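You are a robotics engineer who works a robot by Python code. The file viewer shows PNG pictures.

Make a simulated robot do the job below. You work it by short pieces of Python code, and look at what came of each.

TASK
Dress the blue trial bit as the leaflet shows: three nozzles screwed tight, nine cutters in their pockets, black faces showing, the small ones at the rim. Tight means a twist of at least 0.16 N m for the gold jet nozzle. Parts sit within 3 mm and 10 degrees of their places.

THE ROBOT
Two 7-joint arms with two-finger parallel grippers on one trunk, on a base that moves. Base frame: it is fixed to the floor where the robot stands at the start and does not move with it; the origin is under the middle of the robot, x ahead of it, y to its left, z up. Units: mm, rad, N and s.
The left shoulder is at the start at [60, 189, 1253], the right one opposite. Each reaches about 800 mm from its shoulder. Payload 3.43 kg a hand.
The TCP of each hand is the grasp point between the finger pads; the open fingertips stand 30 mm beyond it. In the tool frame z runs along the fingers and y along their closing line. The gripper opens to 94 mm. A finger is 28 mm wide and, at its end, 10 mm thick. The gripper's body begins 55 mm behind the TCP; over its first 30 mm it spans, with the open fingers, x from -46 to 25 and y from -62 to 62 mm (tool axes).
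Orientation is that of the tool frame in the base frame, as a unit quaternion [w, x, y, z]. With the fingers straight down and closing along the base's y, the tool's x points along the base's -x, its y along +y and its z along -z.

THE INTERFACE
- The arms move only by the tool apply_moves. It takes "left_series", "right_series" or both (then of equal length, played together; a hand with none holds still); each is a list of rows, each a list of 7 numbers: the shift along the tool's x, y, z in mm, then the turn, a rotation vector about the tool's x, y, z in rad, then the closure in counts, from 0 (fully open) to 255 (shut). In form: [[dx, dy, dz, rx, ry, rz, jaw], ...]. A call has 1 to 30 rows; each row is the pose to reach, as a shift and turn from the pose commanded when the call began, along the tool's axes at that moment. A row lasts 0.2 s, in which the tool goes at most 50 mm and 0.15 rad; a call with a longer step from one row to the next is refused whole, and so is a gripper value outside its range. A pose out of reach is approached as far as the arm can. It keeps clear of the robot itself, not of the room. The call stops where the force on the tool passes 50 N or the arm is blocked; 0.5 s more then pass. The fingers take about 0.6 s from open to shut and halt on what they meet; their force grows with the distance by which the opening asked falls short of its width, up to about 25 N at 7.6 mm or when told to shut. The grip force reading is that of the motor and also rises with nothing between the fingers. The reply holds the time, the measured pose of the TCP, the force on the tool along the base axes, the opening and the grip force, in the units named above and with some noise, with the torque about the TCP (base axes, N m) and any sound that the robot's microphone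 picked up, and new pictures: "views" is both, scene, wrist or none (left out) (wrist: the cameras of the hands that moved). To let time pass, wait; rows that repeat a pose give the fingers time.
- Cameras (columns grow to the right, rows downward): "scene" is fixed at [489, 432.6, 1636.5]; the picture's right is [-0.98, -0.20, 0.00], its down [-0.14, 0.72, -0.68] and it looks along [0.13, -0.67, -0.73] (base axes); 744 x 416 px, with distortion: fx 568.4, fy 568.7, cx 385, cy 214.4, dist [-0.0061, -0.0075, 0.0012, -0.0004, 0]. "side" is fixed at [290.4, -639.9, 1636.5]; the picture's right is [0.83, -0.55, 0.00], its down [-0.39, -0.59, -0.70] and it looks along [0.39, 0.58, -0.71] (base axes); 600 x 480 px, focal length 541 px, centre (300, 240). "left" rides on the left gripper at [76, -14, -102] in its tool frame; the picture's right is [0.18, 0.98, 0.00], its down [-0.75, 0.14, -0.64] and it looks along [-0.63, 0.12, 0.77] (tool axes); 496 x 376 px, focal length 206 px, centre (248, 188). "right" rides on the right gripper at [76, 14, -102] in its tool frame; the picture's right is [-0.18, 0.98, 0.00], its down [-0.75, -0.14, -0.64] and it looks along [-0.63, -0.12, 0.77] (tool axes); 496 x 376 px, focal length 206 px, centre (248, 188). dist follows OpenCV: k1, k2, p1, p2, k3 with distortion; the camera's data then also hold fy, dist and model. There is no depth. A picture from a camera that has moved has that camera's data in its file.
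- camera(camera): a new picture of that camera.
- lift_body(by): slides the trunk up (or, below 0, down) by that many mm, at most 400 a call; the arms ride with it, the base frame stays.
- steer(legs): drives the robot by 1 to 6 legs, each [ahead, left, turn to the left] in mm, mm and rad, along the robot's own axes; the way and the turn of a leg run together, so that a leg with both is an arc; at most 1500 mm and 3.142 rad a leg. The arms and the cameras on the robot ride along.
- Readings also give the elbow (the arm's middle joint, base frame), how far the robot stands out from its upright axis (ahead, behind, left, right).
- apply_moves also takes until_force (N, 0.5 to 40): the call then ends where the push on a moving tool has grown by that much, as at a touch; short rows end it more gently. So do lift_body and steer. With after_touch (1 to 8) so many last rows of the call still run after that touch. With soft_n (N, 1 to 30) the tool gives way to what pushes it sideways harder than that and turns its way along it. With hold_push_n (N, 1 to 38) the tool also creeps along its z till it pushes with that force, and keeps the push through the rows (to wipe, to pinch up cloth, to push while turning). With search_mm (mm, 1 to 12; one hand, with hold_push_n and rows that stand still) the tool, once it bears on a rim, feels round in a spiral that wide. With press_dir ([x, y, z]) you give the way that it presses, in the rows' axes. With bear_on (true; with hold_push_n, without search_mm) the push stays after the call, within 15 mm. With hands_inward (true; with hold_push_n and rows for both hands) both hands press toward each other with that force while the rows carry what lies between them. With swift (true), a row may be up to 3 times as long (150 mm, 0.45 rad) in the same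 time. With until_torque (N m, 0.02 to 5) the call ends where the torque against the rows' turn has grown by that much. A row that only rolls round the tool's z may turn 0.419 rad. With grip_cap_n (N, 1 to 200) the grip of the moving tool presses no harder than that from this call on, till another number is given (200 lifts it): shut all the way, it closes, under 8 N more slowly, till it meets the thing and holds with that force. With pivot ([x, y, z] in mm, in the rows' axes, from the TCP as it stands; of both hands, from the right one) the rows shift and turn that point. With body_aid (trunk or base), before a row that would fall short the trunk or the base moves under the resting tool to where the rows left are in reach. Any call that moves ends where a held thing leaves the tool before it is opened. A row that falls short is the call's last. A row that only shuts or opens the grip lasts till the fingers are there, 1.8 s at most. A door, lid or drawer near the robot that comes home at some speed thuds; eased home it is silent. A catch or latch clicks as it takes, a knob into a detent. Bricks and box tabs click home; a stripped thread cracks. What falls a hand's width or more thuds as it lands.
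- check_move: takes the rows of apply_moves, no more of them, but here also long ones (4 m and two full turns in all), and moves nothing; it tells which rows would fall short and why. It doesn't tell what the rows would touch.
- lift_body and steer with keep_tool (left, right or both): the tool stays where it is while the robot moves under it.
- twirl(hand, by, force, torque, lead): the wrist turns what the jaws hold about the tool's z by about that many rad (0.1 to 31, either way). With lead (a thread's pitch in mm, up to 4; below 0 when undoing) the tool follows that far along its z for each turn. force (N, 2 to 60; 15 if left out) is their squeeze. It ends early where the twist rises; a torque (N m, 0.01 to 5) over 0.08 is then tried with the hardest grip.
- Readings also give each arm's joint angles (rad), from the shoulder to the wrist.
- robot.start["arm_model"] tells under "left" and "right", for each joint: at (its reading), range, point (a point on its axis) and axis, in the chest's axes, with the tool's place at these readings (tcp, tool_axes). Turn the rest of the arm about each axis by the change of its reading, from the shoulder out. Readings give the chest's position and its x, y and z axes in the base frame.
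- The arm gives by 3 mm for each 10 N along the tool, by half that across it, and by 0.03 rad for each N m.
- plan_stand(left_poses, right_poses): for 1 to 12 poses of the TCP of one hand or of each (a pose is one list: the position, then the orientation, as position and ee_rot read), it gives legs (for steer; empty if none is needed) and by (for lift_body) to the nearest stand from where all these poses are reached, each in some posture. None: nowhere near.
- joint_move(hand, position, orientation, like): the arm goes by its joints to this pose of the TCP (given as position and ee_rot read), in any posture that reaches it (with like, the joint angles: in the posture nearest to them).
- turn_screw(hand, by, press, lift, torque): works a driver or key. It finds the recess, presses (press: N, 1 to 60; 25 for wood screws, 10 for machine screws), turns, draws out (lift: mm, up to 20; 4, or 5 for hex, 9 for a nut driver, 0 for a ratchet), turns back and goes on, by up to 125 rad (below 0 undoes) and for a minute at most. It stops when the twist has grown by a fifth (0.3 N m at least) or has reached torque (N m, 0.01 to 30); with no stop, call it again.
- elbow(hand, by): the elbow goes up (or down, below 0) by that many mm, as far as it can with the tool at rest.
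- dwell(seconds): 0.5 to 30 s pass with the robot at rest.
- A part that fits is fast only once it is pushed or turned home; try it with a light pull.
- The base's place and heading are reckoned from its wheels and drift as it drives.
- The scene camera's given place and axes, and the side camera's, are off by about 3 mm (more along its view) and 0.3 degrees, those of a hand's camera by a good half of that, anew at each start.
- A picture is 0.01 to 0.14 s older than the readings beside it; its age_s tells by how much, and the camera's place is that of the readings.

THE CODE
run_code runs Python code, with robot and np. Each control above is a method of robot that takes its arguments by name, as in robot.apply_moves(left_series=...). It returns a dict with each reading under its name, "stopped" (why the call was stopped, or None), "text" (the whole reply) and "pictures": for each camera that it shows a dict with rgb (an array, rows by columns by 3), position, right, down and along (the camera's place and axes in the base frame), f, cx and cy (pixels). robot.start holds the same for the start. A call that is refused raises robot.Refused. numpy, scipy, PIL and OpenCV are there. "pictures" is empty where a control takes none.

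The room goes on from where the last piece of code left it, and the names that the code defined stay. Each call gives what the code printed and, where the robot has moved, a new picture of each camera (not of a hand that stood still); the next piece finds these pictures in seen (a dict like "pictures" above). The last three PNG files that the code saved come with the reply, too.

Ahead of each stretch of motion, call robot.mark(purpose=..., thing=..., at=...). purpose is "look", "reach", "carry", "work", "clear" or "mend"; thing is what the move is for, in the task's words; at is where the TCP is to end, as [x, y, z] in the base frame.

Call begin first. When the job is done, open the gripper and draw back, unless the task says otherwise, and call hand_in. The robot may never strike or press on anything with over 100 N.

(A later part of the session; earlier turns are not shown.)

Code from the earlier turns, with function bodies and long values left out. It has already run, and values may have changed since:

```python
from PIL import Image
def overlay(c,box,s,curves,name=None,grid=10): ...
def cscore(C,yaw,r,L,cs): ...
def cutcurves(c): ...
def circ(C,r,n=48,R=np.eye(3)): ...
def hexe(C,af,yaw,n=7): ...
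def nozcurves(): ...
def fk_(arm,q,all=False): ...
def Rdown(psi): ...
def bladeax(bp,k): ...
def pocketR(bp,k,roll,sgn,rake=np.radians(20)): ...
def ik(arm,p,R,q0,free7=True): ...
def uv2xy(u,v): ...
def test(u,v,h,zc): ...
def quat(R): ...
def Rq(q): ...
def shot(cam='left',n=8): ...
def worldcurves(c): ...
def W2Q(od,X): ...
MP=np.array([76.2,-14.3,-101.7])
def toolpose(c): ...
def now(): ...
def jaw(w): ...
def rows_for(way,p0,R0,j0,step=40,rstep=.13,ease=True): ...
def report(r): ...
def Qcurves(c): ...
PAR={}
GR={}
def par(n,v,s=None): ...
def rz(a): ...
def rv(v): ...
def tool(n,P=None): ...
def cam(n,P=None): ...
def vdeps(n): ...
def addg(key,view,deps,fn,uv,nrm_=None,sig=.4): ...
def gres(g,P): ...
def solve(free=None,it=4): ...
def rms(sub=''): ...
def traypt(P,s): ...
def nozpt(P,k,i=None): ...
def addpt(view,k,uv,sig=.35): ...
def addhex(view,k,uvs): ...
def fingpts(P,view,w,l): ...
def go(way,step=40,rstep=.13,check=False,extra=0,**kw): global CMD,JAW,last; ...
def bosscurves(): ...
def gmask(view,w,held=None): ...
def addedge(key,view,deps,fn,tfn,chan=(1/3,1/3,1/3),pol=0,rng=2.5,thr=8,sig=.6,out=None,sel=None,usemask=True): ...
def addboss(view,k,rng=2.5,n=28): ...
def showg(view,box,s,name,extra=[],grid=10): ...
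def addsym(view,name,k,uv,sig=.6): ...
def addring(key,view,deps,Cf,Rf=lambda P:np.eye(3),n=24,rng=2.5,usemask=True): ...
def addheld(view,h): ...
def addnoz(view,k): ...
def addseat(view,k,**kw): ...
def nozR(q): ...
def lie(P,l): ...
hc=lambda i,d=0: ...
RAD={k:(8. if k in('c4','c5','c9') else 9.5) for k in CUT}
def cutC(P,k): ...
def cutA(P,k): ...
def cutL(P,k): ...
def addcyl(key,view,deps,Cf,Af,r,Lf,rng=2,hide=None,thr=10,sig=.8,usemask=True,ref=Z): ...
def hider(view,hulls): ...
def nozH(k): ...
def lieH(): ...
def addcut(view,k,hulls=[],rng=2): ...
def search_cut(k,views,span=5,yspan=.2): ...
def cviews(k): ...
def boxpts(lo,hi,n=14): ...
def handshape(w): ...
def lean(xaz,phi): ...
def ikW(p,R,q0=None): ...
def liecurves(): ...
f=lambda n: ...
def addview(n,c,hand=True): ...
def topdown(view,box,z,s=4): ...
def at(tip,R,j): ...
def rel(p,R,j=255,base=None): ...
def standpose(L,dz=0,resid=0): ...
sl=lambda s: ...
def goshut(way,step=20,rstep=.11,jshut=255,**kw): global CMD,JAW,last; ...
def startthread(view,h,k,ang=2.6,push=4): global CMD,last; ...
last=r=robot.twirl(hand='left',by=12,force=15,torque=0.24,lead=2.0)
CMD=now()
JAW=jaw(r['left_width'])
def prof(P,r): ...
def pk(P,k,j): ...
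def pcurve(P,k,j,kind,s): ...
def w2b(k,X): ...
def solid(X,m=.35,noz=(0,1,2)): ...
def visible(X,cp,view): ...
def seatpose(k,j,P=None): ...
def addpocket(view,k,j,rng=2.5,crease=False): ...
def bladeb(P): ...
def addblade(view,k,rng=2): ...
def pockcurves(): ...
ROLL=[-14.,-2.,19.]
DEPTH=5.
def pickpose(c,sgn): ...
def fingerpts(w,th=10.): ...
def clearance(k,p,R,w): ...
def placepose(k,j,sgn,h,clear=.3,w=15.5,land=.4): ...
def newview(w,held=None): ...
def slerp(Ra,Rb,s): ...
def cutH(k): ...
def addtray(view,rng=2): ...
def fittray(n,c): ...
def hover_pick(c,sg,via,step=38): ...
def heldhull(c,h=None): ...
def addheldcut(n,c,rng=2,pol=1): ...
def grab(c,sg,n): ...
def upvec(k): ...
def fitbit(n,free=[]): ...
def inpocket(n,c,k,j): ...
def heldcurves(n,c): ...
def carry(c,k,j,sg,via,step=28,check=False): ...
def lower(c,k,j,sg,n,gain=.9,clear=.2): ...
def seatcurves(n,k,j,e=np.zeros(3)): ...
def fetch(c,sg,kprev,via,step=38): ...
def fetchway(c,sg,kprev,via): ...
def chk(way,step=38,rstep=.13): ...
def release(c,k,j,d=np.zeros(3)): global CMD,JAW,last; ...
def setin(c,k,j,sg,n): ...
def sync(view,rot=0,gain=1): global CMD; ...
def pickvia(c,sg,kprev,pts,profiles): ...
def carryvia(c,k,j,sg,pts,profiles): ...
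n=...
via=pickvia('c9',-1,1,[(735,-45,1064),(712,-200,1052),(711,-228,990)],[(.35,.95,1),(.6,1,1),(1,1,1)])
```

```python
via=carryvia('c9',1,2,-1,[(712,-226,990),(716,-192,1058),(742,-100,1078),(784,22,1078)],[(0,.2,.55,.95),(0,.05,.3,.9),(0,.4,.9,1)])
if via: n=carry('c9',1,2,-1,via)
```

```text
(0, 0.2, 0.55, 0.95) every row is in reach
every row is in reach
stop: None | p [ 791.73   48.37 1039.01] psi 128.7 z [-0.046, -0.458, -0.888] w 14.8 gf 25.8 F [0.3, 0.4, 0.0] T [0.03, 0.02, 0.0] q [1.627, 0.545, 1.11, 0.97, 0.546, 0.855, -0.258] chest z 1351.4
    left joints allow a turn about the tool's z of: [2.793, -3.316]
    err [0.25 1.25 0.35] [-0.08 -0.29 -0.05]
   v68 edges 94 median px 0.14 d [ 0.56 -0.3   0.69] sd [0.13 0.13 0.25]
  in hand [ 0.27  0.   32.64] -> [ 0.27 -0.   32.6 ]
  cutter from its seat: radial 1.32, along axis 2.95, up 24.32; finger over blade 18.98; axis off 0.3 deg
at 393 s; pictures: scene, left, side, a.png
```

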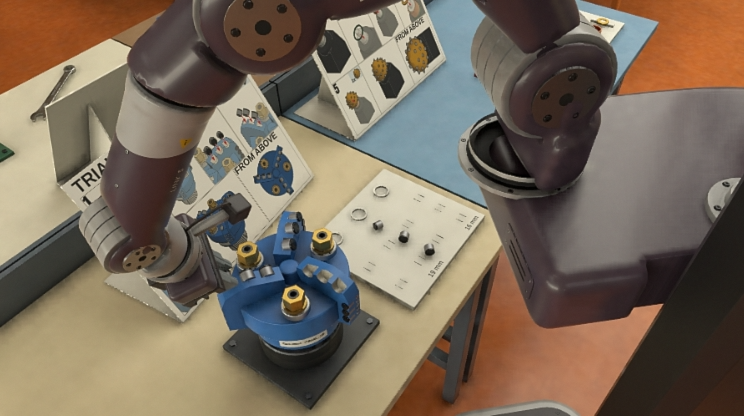

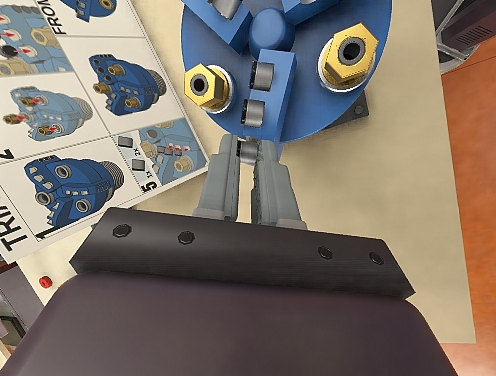

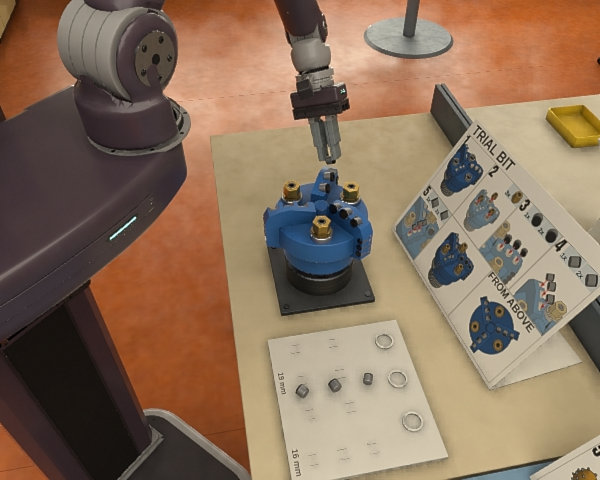

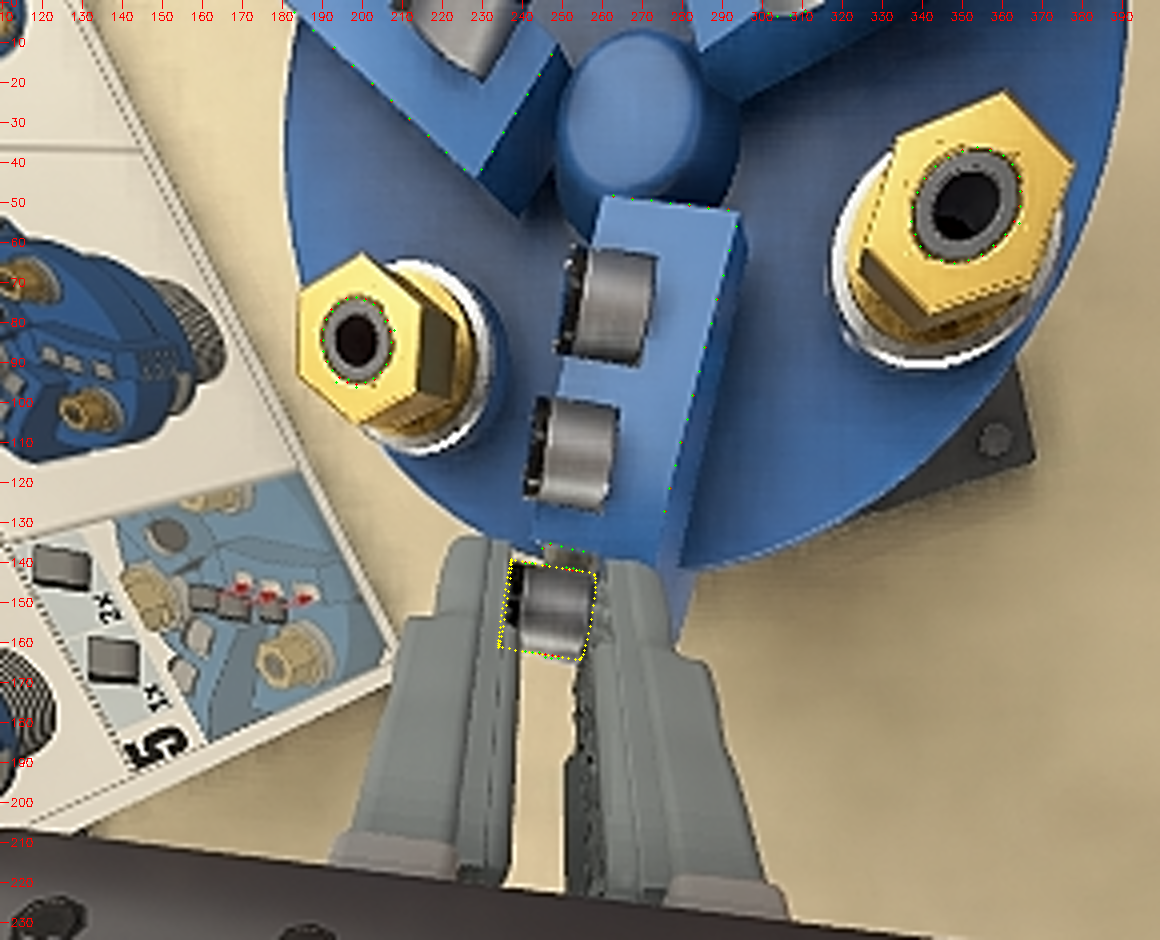

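```python
def setin(c,k,j,sg,n,clear=.8):
    m,e=lower(c,k,j,sg,n,clear=clear); er,et=bladeax(PAR['bit'],k); a=seatpose(k,j)[1]; u=upvec(k)
    if abs(e@er)<1.6 and -.4<e@a<4.2 and e@u<8.6 and last['left_width']>13:
        d=np.zeros(3); want=.36*(e@u)
        if abs(e@er)>.6: d-=er*(e@er)*.8
        if abs(e@a-want)>1: d-=a*(e@a-want)*.7
        print('  trim',d); return release(c,k,j,d)
    print('NOT RELEASED'); return m
m=setin('c9',1,2,-1,n,.5)
```

```text
sync [0.81 0.95 1.03] [-0.1  -0.31 -0.06]
stop: None | p [ 794.13   43.44 1022.63] psi 128.8 z [-0.047, -0.457, -0.888] w 14.8 gf 24.8 F [1.7, 1.5, 1.2] T [0.05, -0.03, 0.0] q [1.613, 0.597, 1.108, 0.942, 0.564, 0.833, -0.267] chest z 1351.4
    left joints allow a turn about the tool's z of: [2.793, -3.316]
    err [-0.92  0.76 -0.27] [-0.   -0.2  -0.03]
   v69 edges 85 median px 0.14 d [-0.13 -0.1   0.75] sd [0.11 0.11 0.22]
  cutter from its seat: radial -0.34, along axis 1.76, up 7.37; finger over blade 0.79; axis off 0.2 deg
  trim [0. 0. 0.]
stop: None | p [ 793.58   42.78 1022.83] psi 128.8 z [-0.049, -0.456, -0.889] w 20.9 gf 0.0 F [0.3, 1.0, 2.7] T [0.07, 0.05, -0.03] q [1.613, 0.599, 1.107, 0.941, 0.56, 0.836, -0.265] chest z 1351.5
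    left joints allow a turn about the tool's z of: [2.793, -3.316]
   v70 edges 86 median px 0.13 d [0.32 0.63 1.16] sd [0.11 0.11 0.22]
at 395 s; pictures: scene, left, side, a.png
```

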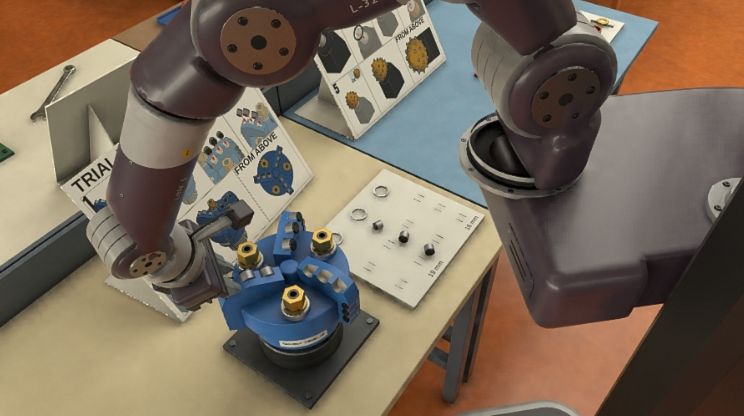

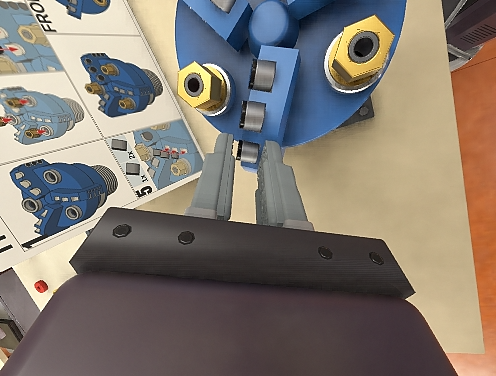

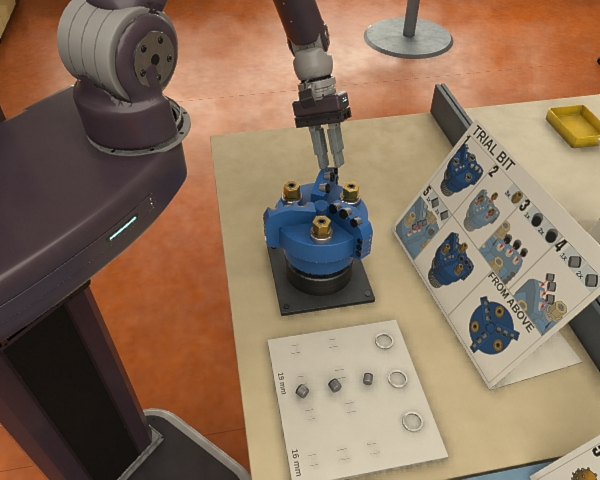

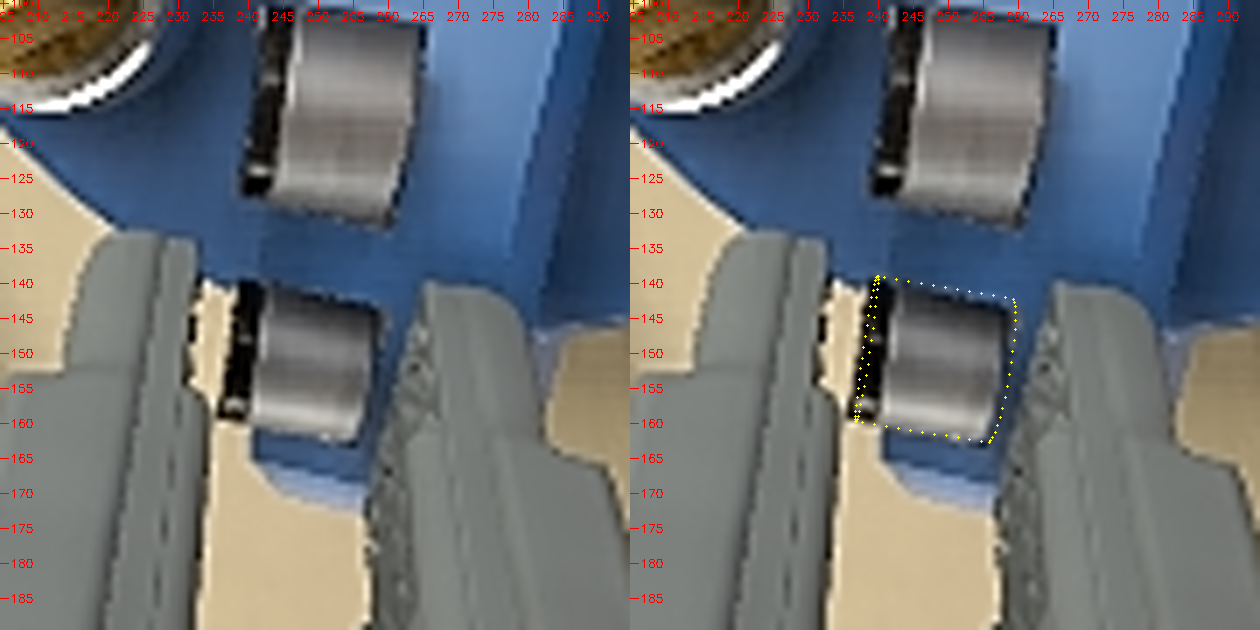

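```python
for j,c_ in((0,'c2'),(1,'c3'),(2,'c5')):
    p2,R2,d=placepose(2,j,1,np.array([0,0,30+RAD[c_]-DEPTH])); u=upvec(2); pp,Rp=pickpose(c_,1)
    rows=[rel(CMD[0]+[0,0,50],CMD[1]),rel(np.array([690,-130,1060.]),Rp),rel(np.array([660,-130,1070.]),slerp(Rp,R2,.4)),rel(p2+u*42,R2),rel(p2+u*17,R2),rel(p2,R2)]
    print(j,(p2-R2[:,2]*205).round(),(p2+R2@MP).round(),robot.check_move(left_series=rows)['text'])
```

```text
0 [ 718. -117. 1208.] [ 631.  -68. 1127.] every row is in reach
1 [ 646.  -92. 1221.] [ 579.  -43. 1122.] every row is in reach
2 [ 544.  -47. 1204.] [ 518.   -6. 1084.] every row is in reach
at 395 s; pictures: scene, side
```

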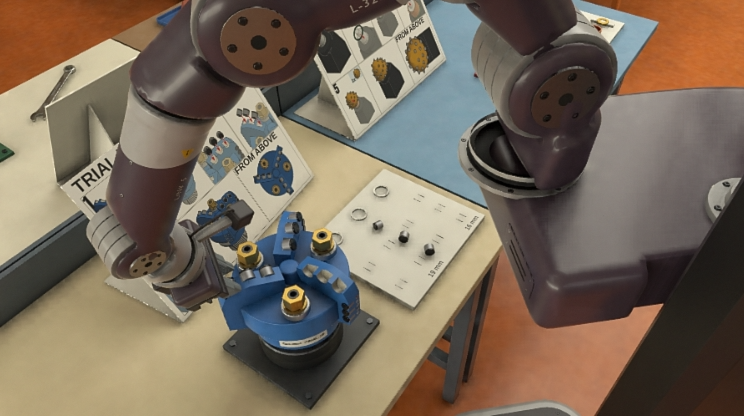

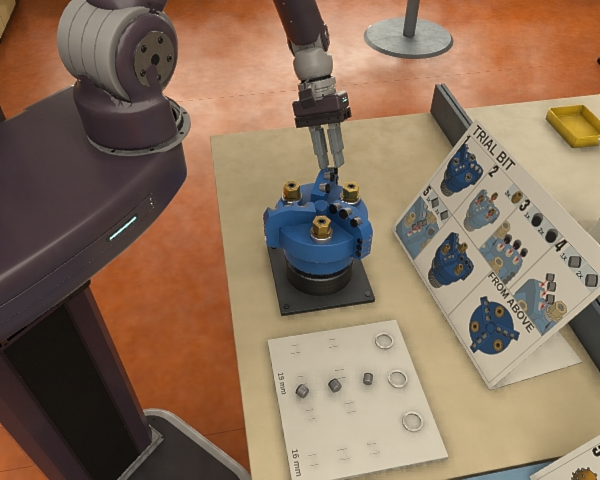

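```python
robot.mark(purpose='clear',thing='cutter',at=list(map(float,CMD[0]+[0,0,45])))
last=r=robot.lift_body(by=45); report(r); CMD=(CMD[0]+[0,0,45],CMD[1]); print(now()[0]-CMD[0])
ROLL[2]=16.
def fetchway(c,sg,kprev,via):
    p,R=pickpose(c,sg); p0,R0=CMD
    return ([(p0+upvec(kprev)*24,R0,JAW)] if kprev is not None else [])+[(np.array(q_,float),slerp(R0,R,s),jaw(26)) for q_,s in via]+[(p+[0,0,62],R,jaw(26)),(p+[0,0,24],R,jaw(26))]
def fetch(c,sg,kprev,via,step=38):
    p,R=pickpose(c,sg); way=fetchway(c,sg,kprev,via)
    robot.mark(purpose='reach',thing='cutter',at=list(map(float,p)))
    r=go(way,step=step,extra=1); n=newview(26); fittray(n,c); rms(n+'.'+c); showg(n,(60,0,440,235),2,'b.png',grid=20)
    e=tool(n)[0]-CMD[0]
    if r['stopped'] or np.linalg.norm(e)>6 or n+'.'+c not in GR: print('CHECK',e); return
    return grab(c,sg,n)
via=pickvia('c2',1,None,[(720,-55,1068),(640,-160,1040),(565,-240,940)],[(.6,1,1),(1,1,1),(.3,.7,1)])
if via: m=fetch('c2',1,None,via)
```

```text
stop: None | p [ 794.16   41.35 1069.12] psi 128.7 z [-0.05, -0.457, -0.888] w 20.9 gf 0.0 F [-0.6, -0.6, 0.3] T [-0.01, 0.01, 0.02] q [1.613, 0.6, 1.087, 0.967, 0.565, 0.827, -0.271] chest z 1394.8
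[-0.88 -1.32  1.22]
(0.6, 1, 1) every row is in reach
stop: None | p [ 548.86 -252.29  858.72] psi 108.8 z [-0.002, 0.005, -1.0] w 25.6 gf 0.0 F [-1.1, 0.0, -0.3] T [0.0, -0.02, 0.0] q [0.075, 1.028, 1.403, 0.714, 1.005, -0.002, 0.433] chest z 1394.5
    left joints allow a turn about the tool's z of: [6.283, -4.363]
    err [-0.29  0.02 -0.45] [ 0.27  0.14 -0.05]
   v71 d [-0.25 -0.73 -0.47] sd [0.16 0.16 0.27] c2 [ 549.15 -252.3     1.91]
v71.c2:0.42
  sync [-0.54 -0.72 -0.92] [ 0.23  0.13 -0.11]
stop: None | p [ 549.69 -253.44  836.23] psi 109.4 z [-0.001, -0.001, -1.0] w 15.0 gf 24.4 F [-0.2, -0.4, 0.5] T [0.03, -0.01, 0.02] q [0.082, 1.15, 1.365, 0.623, 1.004, 0.002, 0.436] chest z 1394.5
    left joints allow a turn about the tool's z of: [6.283, -4.363]
  from the tray [ 0.52  1.07 34.81] sd [0.28 0.61 0.41]
  in hand [-0.03 -0.   34.78] width 15.0
at 401 s; pictures: scene, right, left, side, b.png, a.png
```

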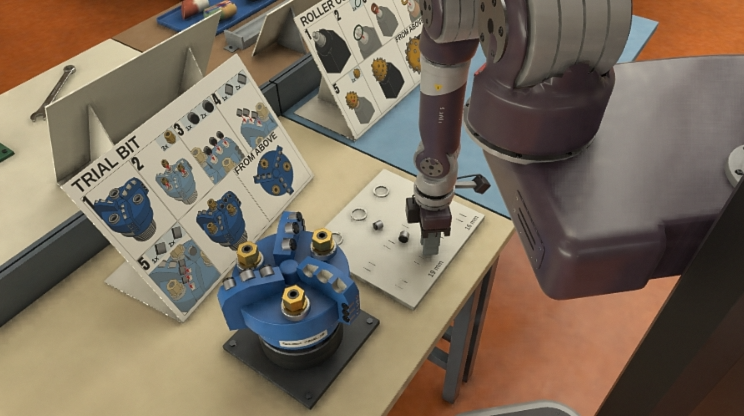

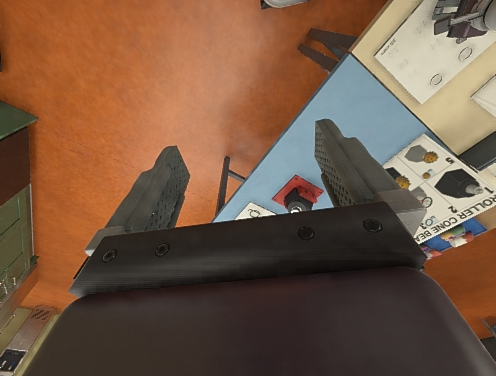

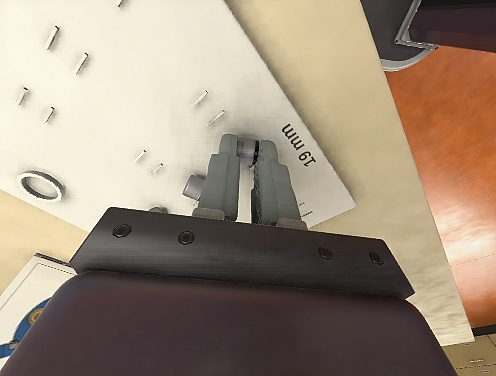

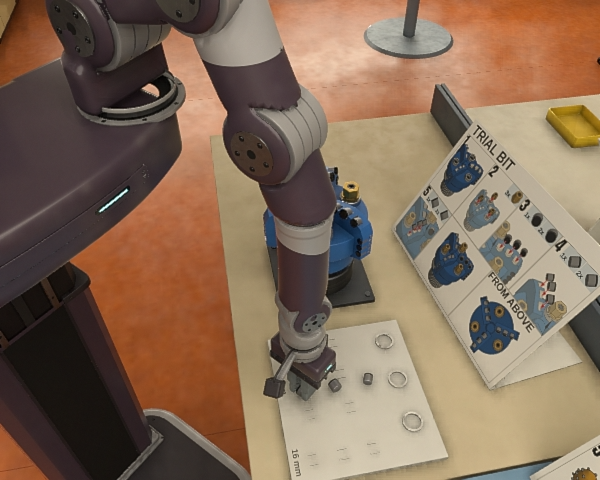

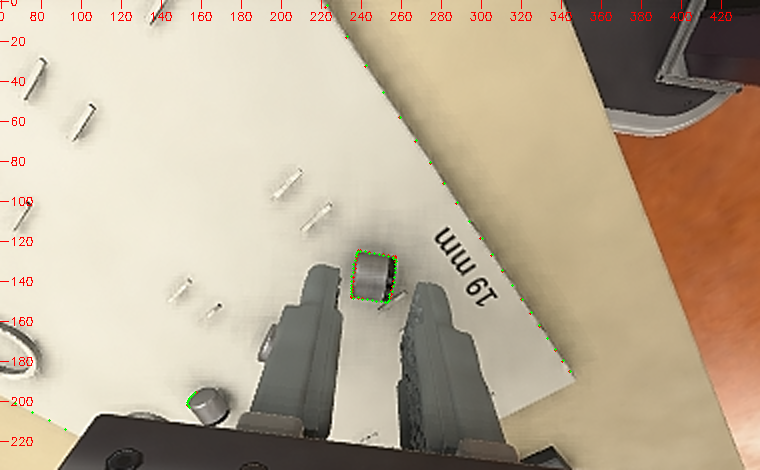

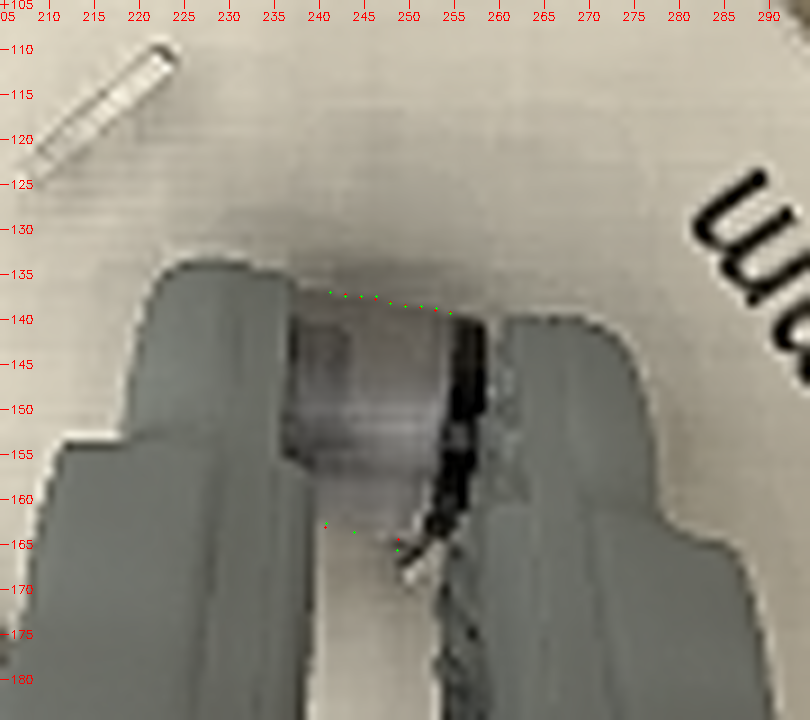

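```python
via=carryvia('c2',2,0,1,[(572,-232,955),(636,-155,1056),(686,-78,1074)],[(.15,.55,.92),(0,.2,.85),(.4,.9,1)])
if via: n=carry('c2',2,0,1,via)
```

```text
(0.15, 0.55, 0.92) every row is in reach
every row is in reach
stop: None | p [ 695.62  -41.01 1036.61] psi 69.1 z [-0.108, 0.396, -0.912] w 15.0 gf 25.0 F [-0.5, -0.1, 0.1] T [-0.03, 0.0, 0.0] q [0.871, 1.234, -0.183, 2.262, 1.752, -0.358, -1.731] chest z 1394.4
    left joints allow a turn about the tool's z of: [1.222, -4.712]
    err [ 0.97  0.05 -0.83] [-0.06  0.04  0.28]
   v73 edges 111 median px 0.13 d [0.96 0.41 0.79] sd [0.1  0.11 0.21]
  in hand [-0.03 -0.   34.78] -> [-0.03  0.   34.87]
  cutter from its seat: radial -1.56, along axis 2.90, up 20.63; finger over blade 17.51; axis off 0.2 deg
at 405 s; pictures: scene, left, side, a.png
```

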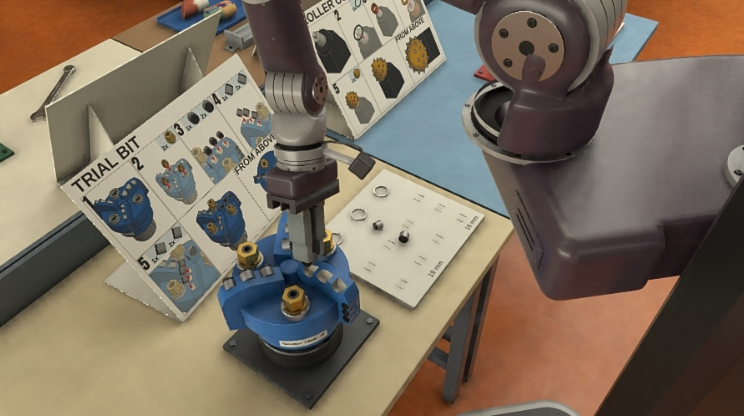

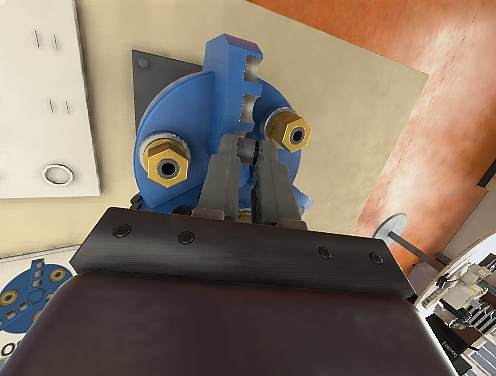

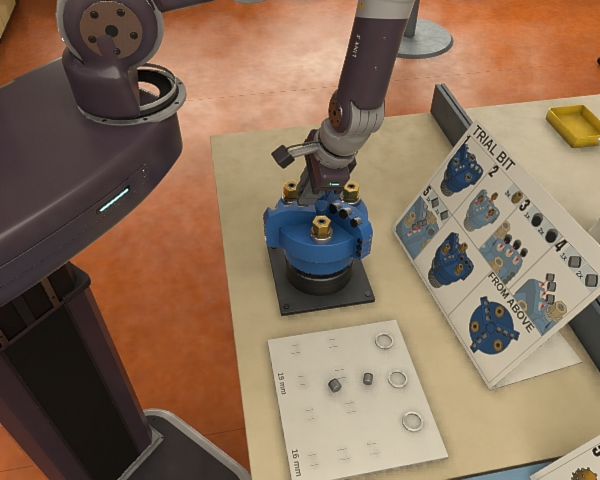

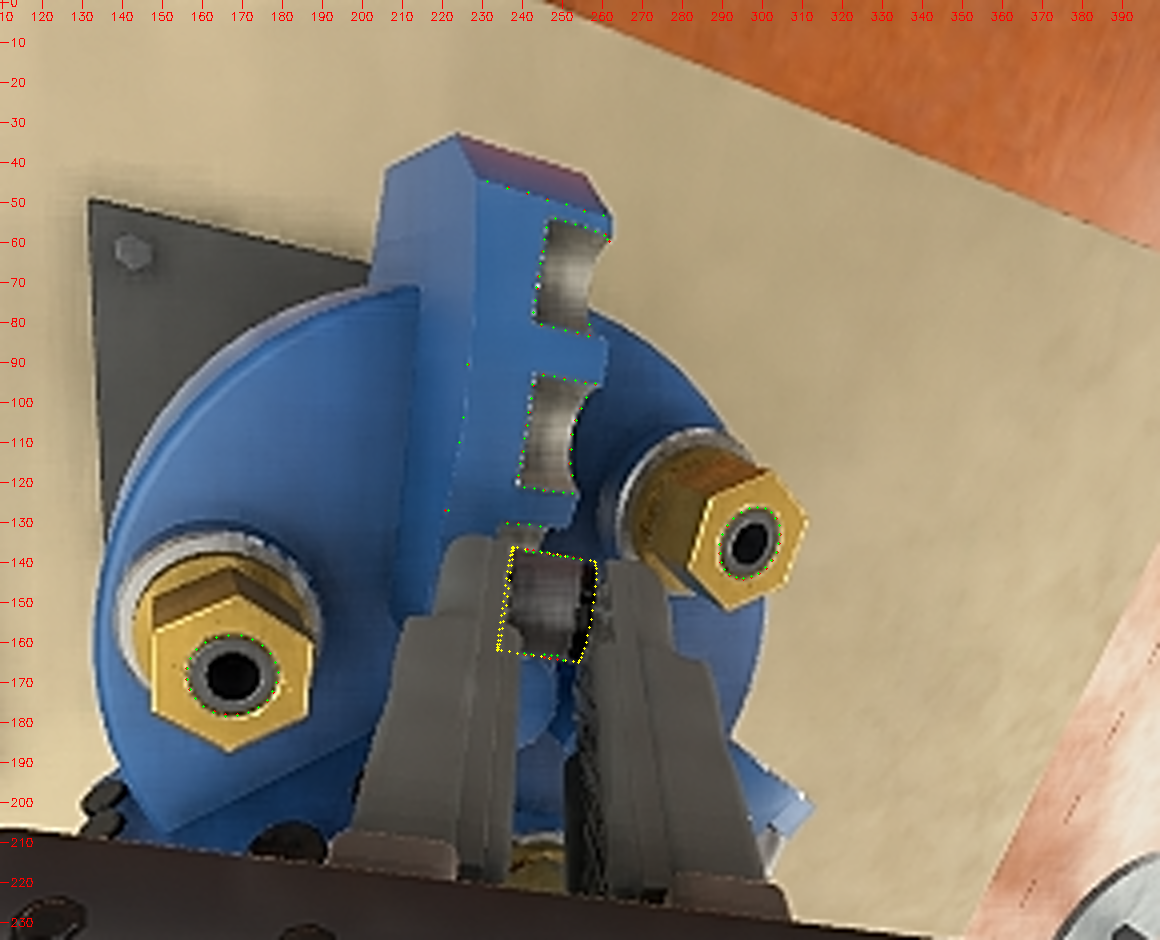

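```python
m=setin('c2',2,0,1,n,.9)
```

```text
sync [ 1.93  0.46 -0.04] [-0.03  0.03  0.24]
stop: None | p [ 696.03  -36.03 1023.57] psi 69.2 z [-0.106, 0.396, -0.912] w 15.0 gf 25.0 F [2.1, -0.6, -1.8] T [-0.03, -0.08, 0.03] q [0.885, 1.271, -0.166, 2.234, 1.665, -0.358, -1.651] chest z 1395.1
    left joints allow a turn about the tool's z of: [1.222, -5.585]
    err [-0.68 -0.24  1.5 ] [-0.05 -0.09  0.34]
   v74 edges 104 median px 0.12 d [ 0.14 -0.37 -0.04] sd [0.09 0.1  0.18]
  cutter from its seat: radial 0.28, along axis 1.70, up 6.29; finger over blade 2.27; axis off 0.3 deg
  trim [0. 0. 0.]
stop: None | p [ 694.81  -37.13 1021.9 ] psi 69.1 z [-0.108, 0.396, -0.912] w 21.0 gf 0.1 F [0.7, 0.2, -0.7] T [-0.02, 0.02, 0.0] q [0.881, 1.272, -0.164, 2.232, 1.665, -0.356, -1.649] chest z 1395.1
    left joints allow a turn about the tool's z of: [1.222, -5.585]
   v75 edges 98 median px 0.12 d [-0.07  0.32  1.11] sd [0.09 0.11 0.19]
at 408 s; pictures: scene, left, side, a.png
```

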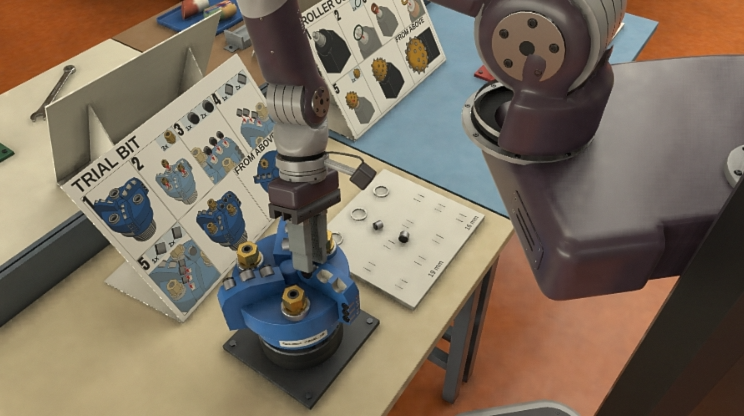

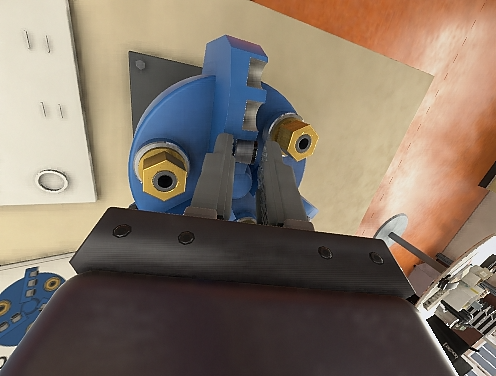

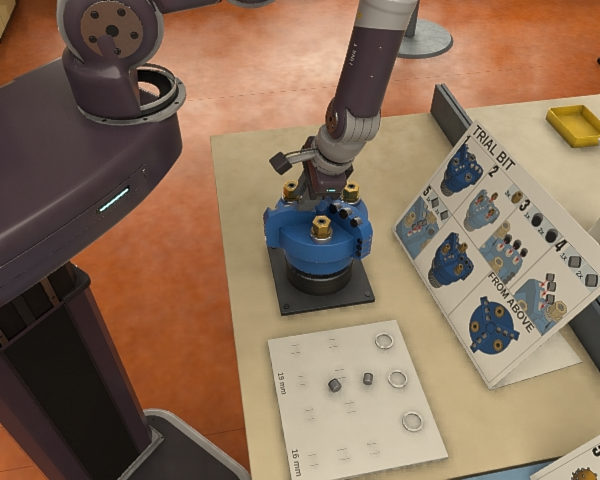

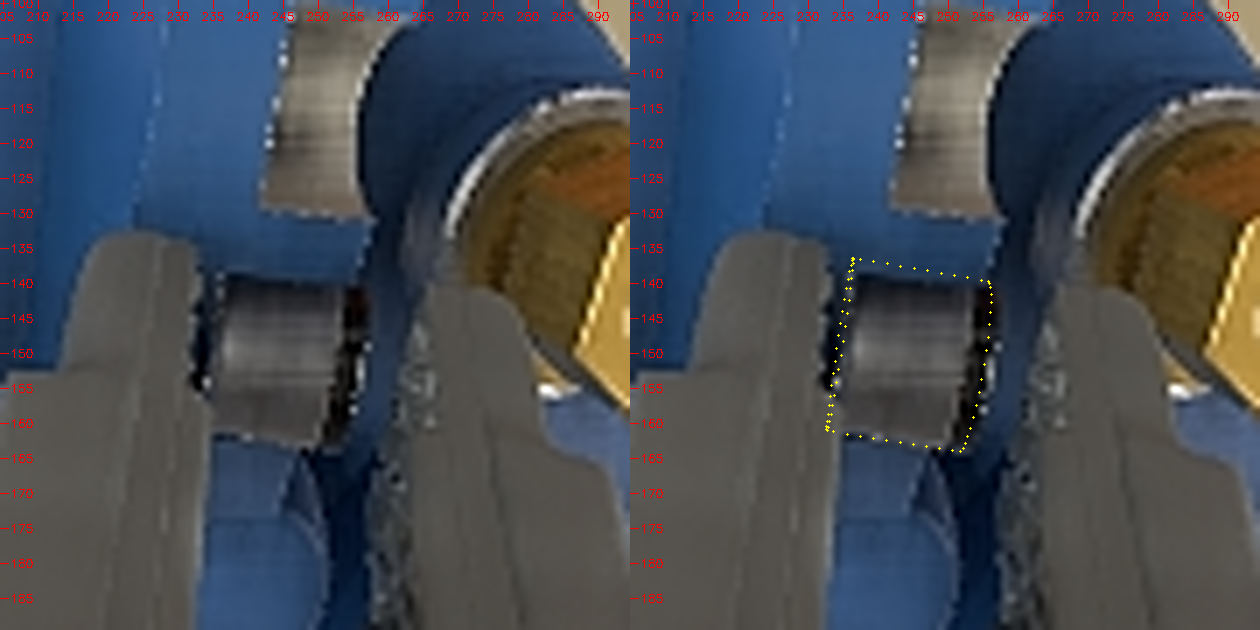

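```python
s1=shot('side'); s2=shot('scene')
Image.fromarray(s1['rgb']).resize((1200,960),Image.LANCZOS).save('a.png'); Image.fromarray(s2['rgb']).resize((1488,832),Image.LANCZOS).save('b.png')
print(PAR['c3'],PAR['c5'],pickpose('c3',1))
via=pickvia('c3',1,2,[(680,-85,1060),(640,-165,1035),(610,-255,940)],[(.5,1,1),(1,1,1),(.3,.7,1)])
```

```text
[ 602.45 -272.69    1.55] [ 659.13 -291.94    0.8 ] (array([ 602.45, -272.69,  835.17]), array([[-1.  ,  0.03, -0.  ],
       [ 0.03,  1.  , -0.  ],
       [ 0.  ,  0.  , -1.  ]]))
(0.5, 1, 1) every row is in reach
at 408 s; pictures: scene, side, a.png, b.png
```

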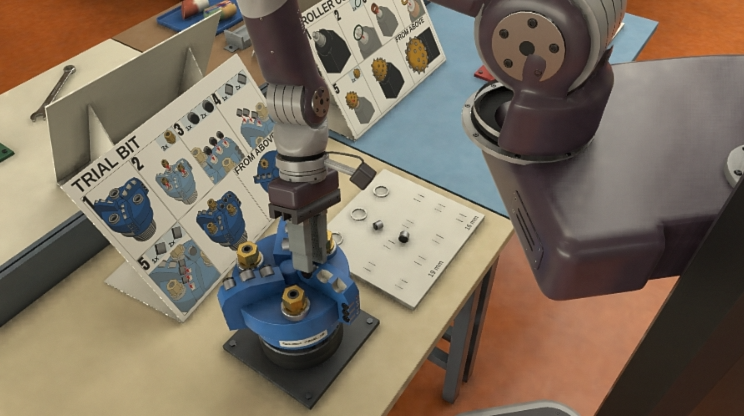

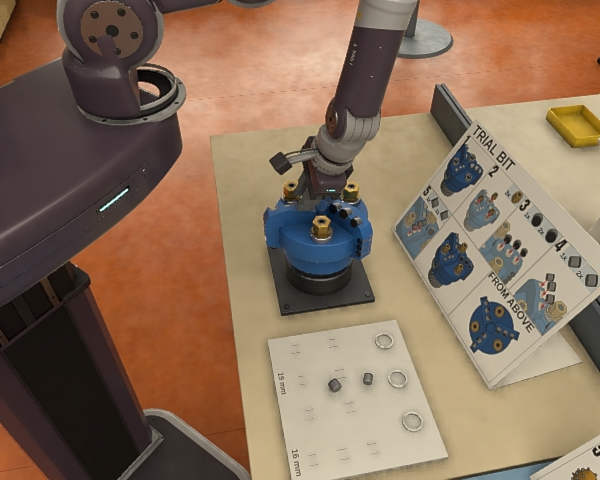

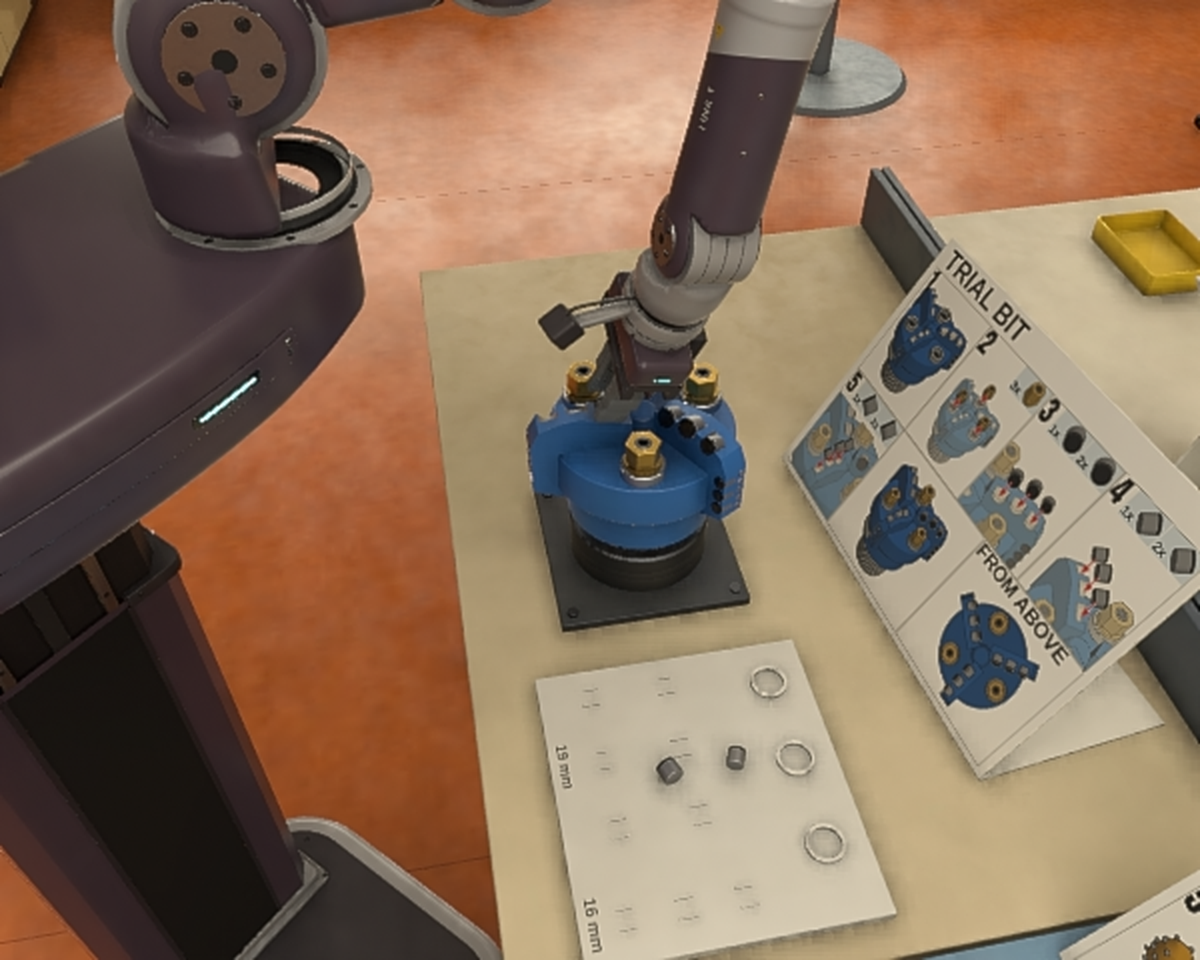

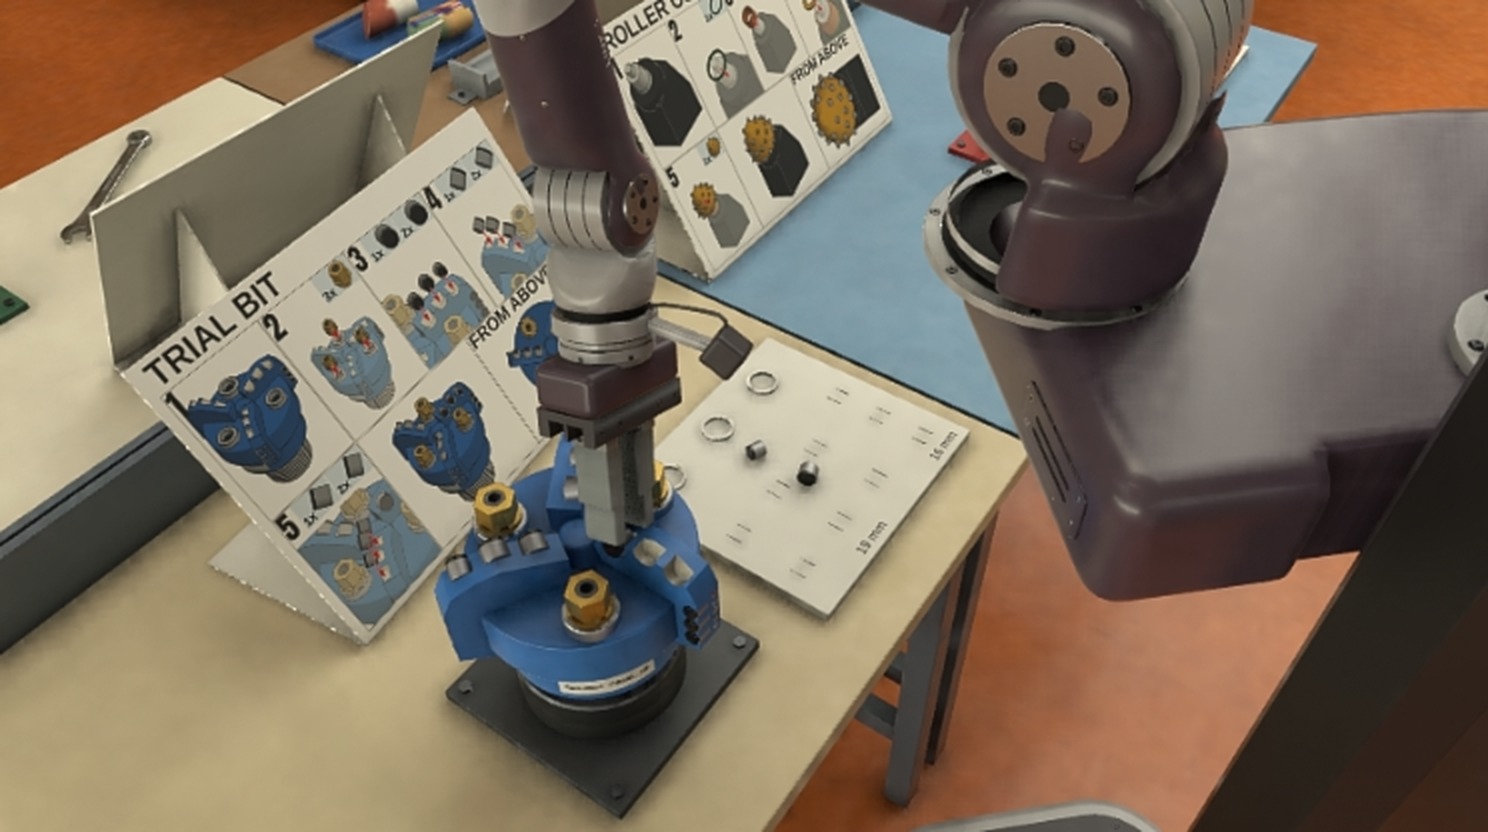

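```python
m=fetch('c3',1,2,via)
```

```text
stop: None | p [ 599.64 -271.8   859.88] psi 88.3 z [-0.005, 0.0, -1.0] w 26.0 gf 0.0 F [-0.5, 0.1, 0.5] T [-0.01, 0.02, -0.01] q [0.202, 1.271, 0.778, 1.173, -0.019, -0.079, 0.969] chest z 1393.9
    left joints allow a turn about the tool's z of: [6.283, -4.887]
    err [-2.82  0.89  0.71] [ 0.    0.31 -0.25]
   v76 d [-0.05 -1.47 -0.54] sd [0.16 0.15 0.17] c3 [ 602.49 -272.69    1.55]
v76.c3:0.40
  sync [-2.87 -0.58  0.18] [ 0.03  0.3  -0.43]
stop: None | p [ 602.65 -271.47  834.86] psi 88.7 z [-0.001, 0.001, -1.0] w 15.1 gf 25.3 F [0.6, 1.0, -0.7] T [-0.01, 0.02, -0.03] q [0.213, 1.374, 0.745, 1.087, 0.028, -0.065, 0.922] chest z 1393.9
    left joints allow a turn about the tool's z of: [6.283, -4.887]
  from the tray [ 0.64 -0.64 34.5 ] sd [0.18 0.27 0.17]
  in hand [-0.03 -0.   34.48] width 15.1
at 414 s; pictures: scene, left, side, b.png, a.png
```

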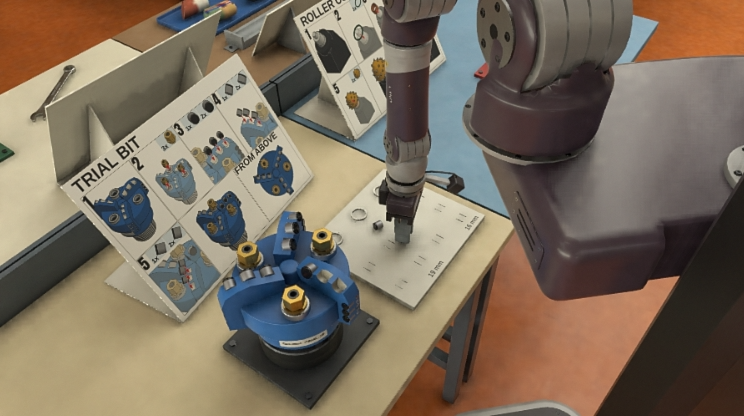

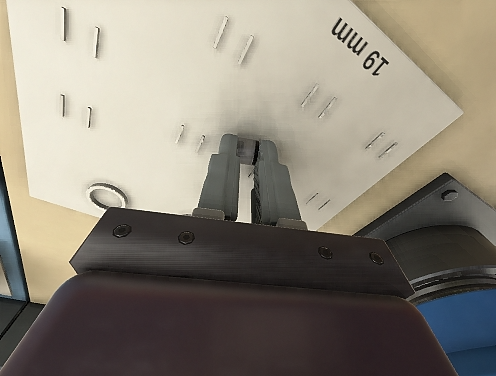

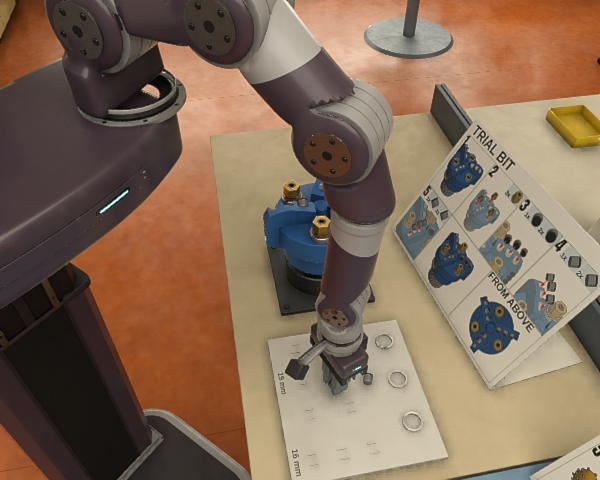

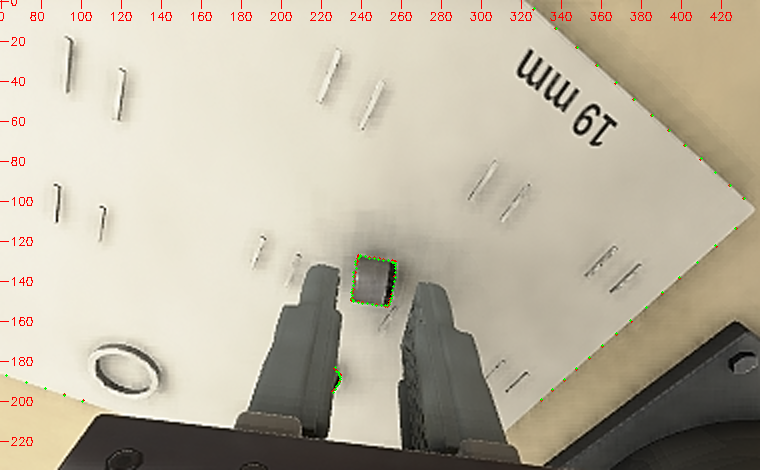

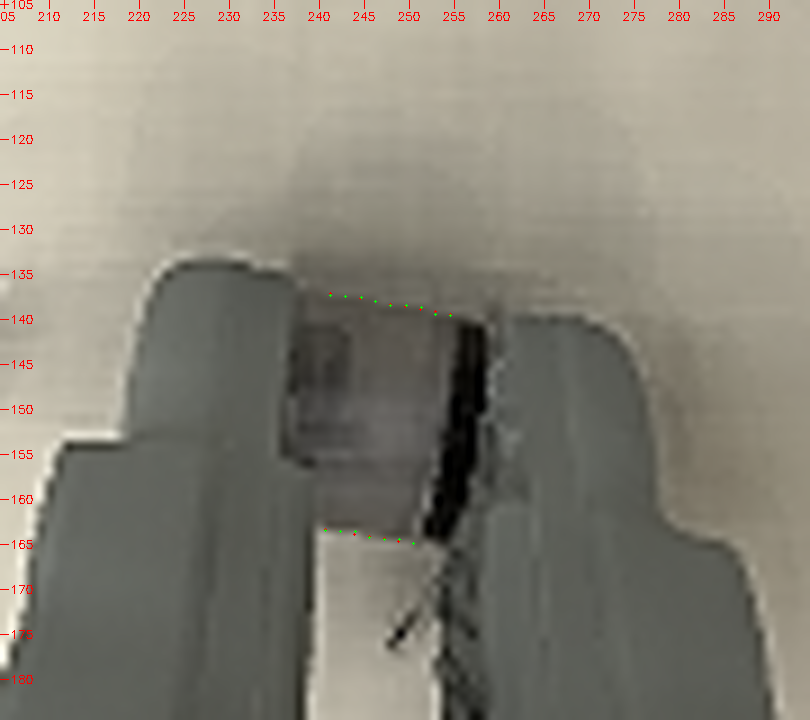

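```python
via=carryvia('c3',2,1,1,[(607,-252,955),(630,-160,1056),(655,-70,1076)],[(.15,.55,.92),(0,.2,.85),(.4,.9,1)])
if via: n=carry('c3',2,1,1,via)
```

```text
(0.15, 0.55, 0.92) every row is in reach
every row is in reach
stop: None | p [ 662.04  -30.59 1044.62] psi 69.1 z [0.087, 0.333, -0.939] w 15.1 gf 24.9 F [-0.1, -0.2, -0.6] T [-0.01, -0.02, -0.01] q [0.876, 0.998, 0.241, 2.327, 0.744, -0.531, -0.719] chest z 1393.4
    left joints allow a turn about the tool's z of: [2.269, -4.887]
    err [-0.63 -1.65 -0.19] [0.02 0.14 0.27]
   v78 edges 65 median px 0.12 d [0.59 1.14 0.97] sd [0.18 0.15 0.32]
  in hand [-0.03 -0.   34.48] -> [-0.03  0.   34.44]
  cutter from its seat: radial -0.02, along axis 1.75, up 22.22; finger over blade 18.42; axis off 0.2 deg
at 417 s; pictures: scene, left, side, a.png
```

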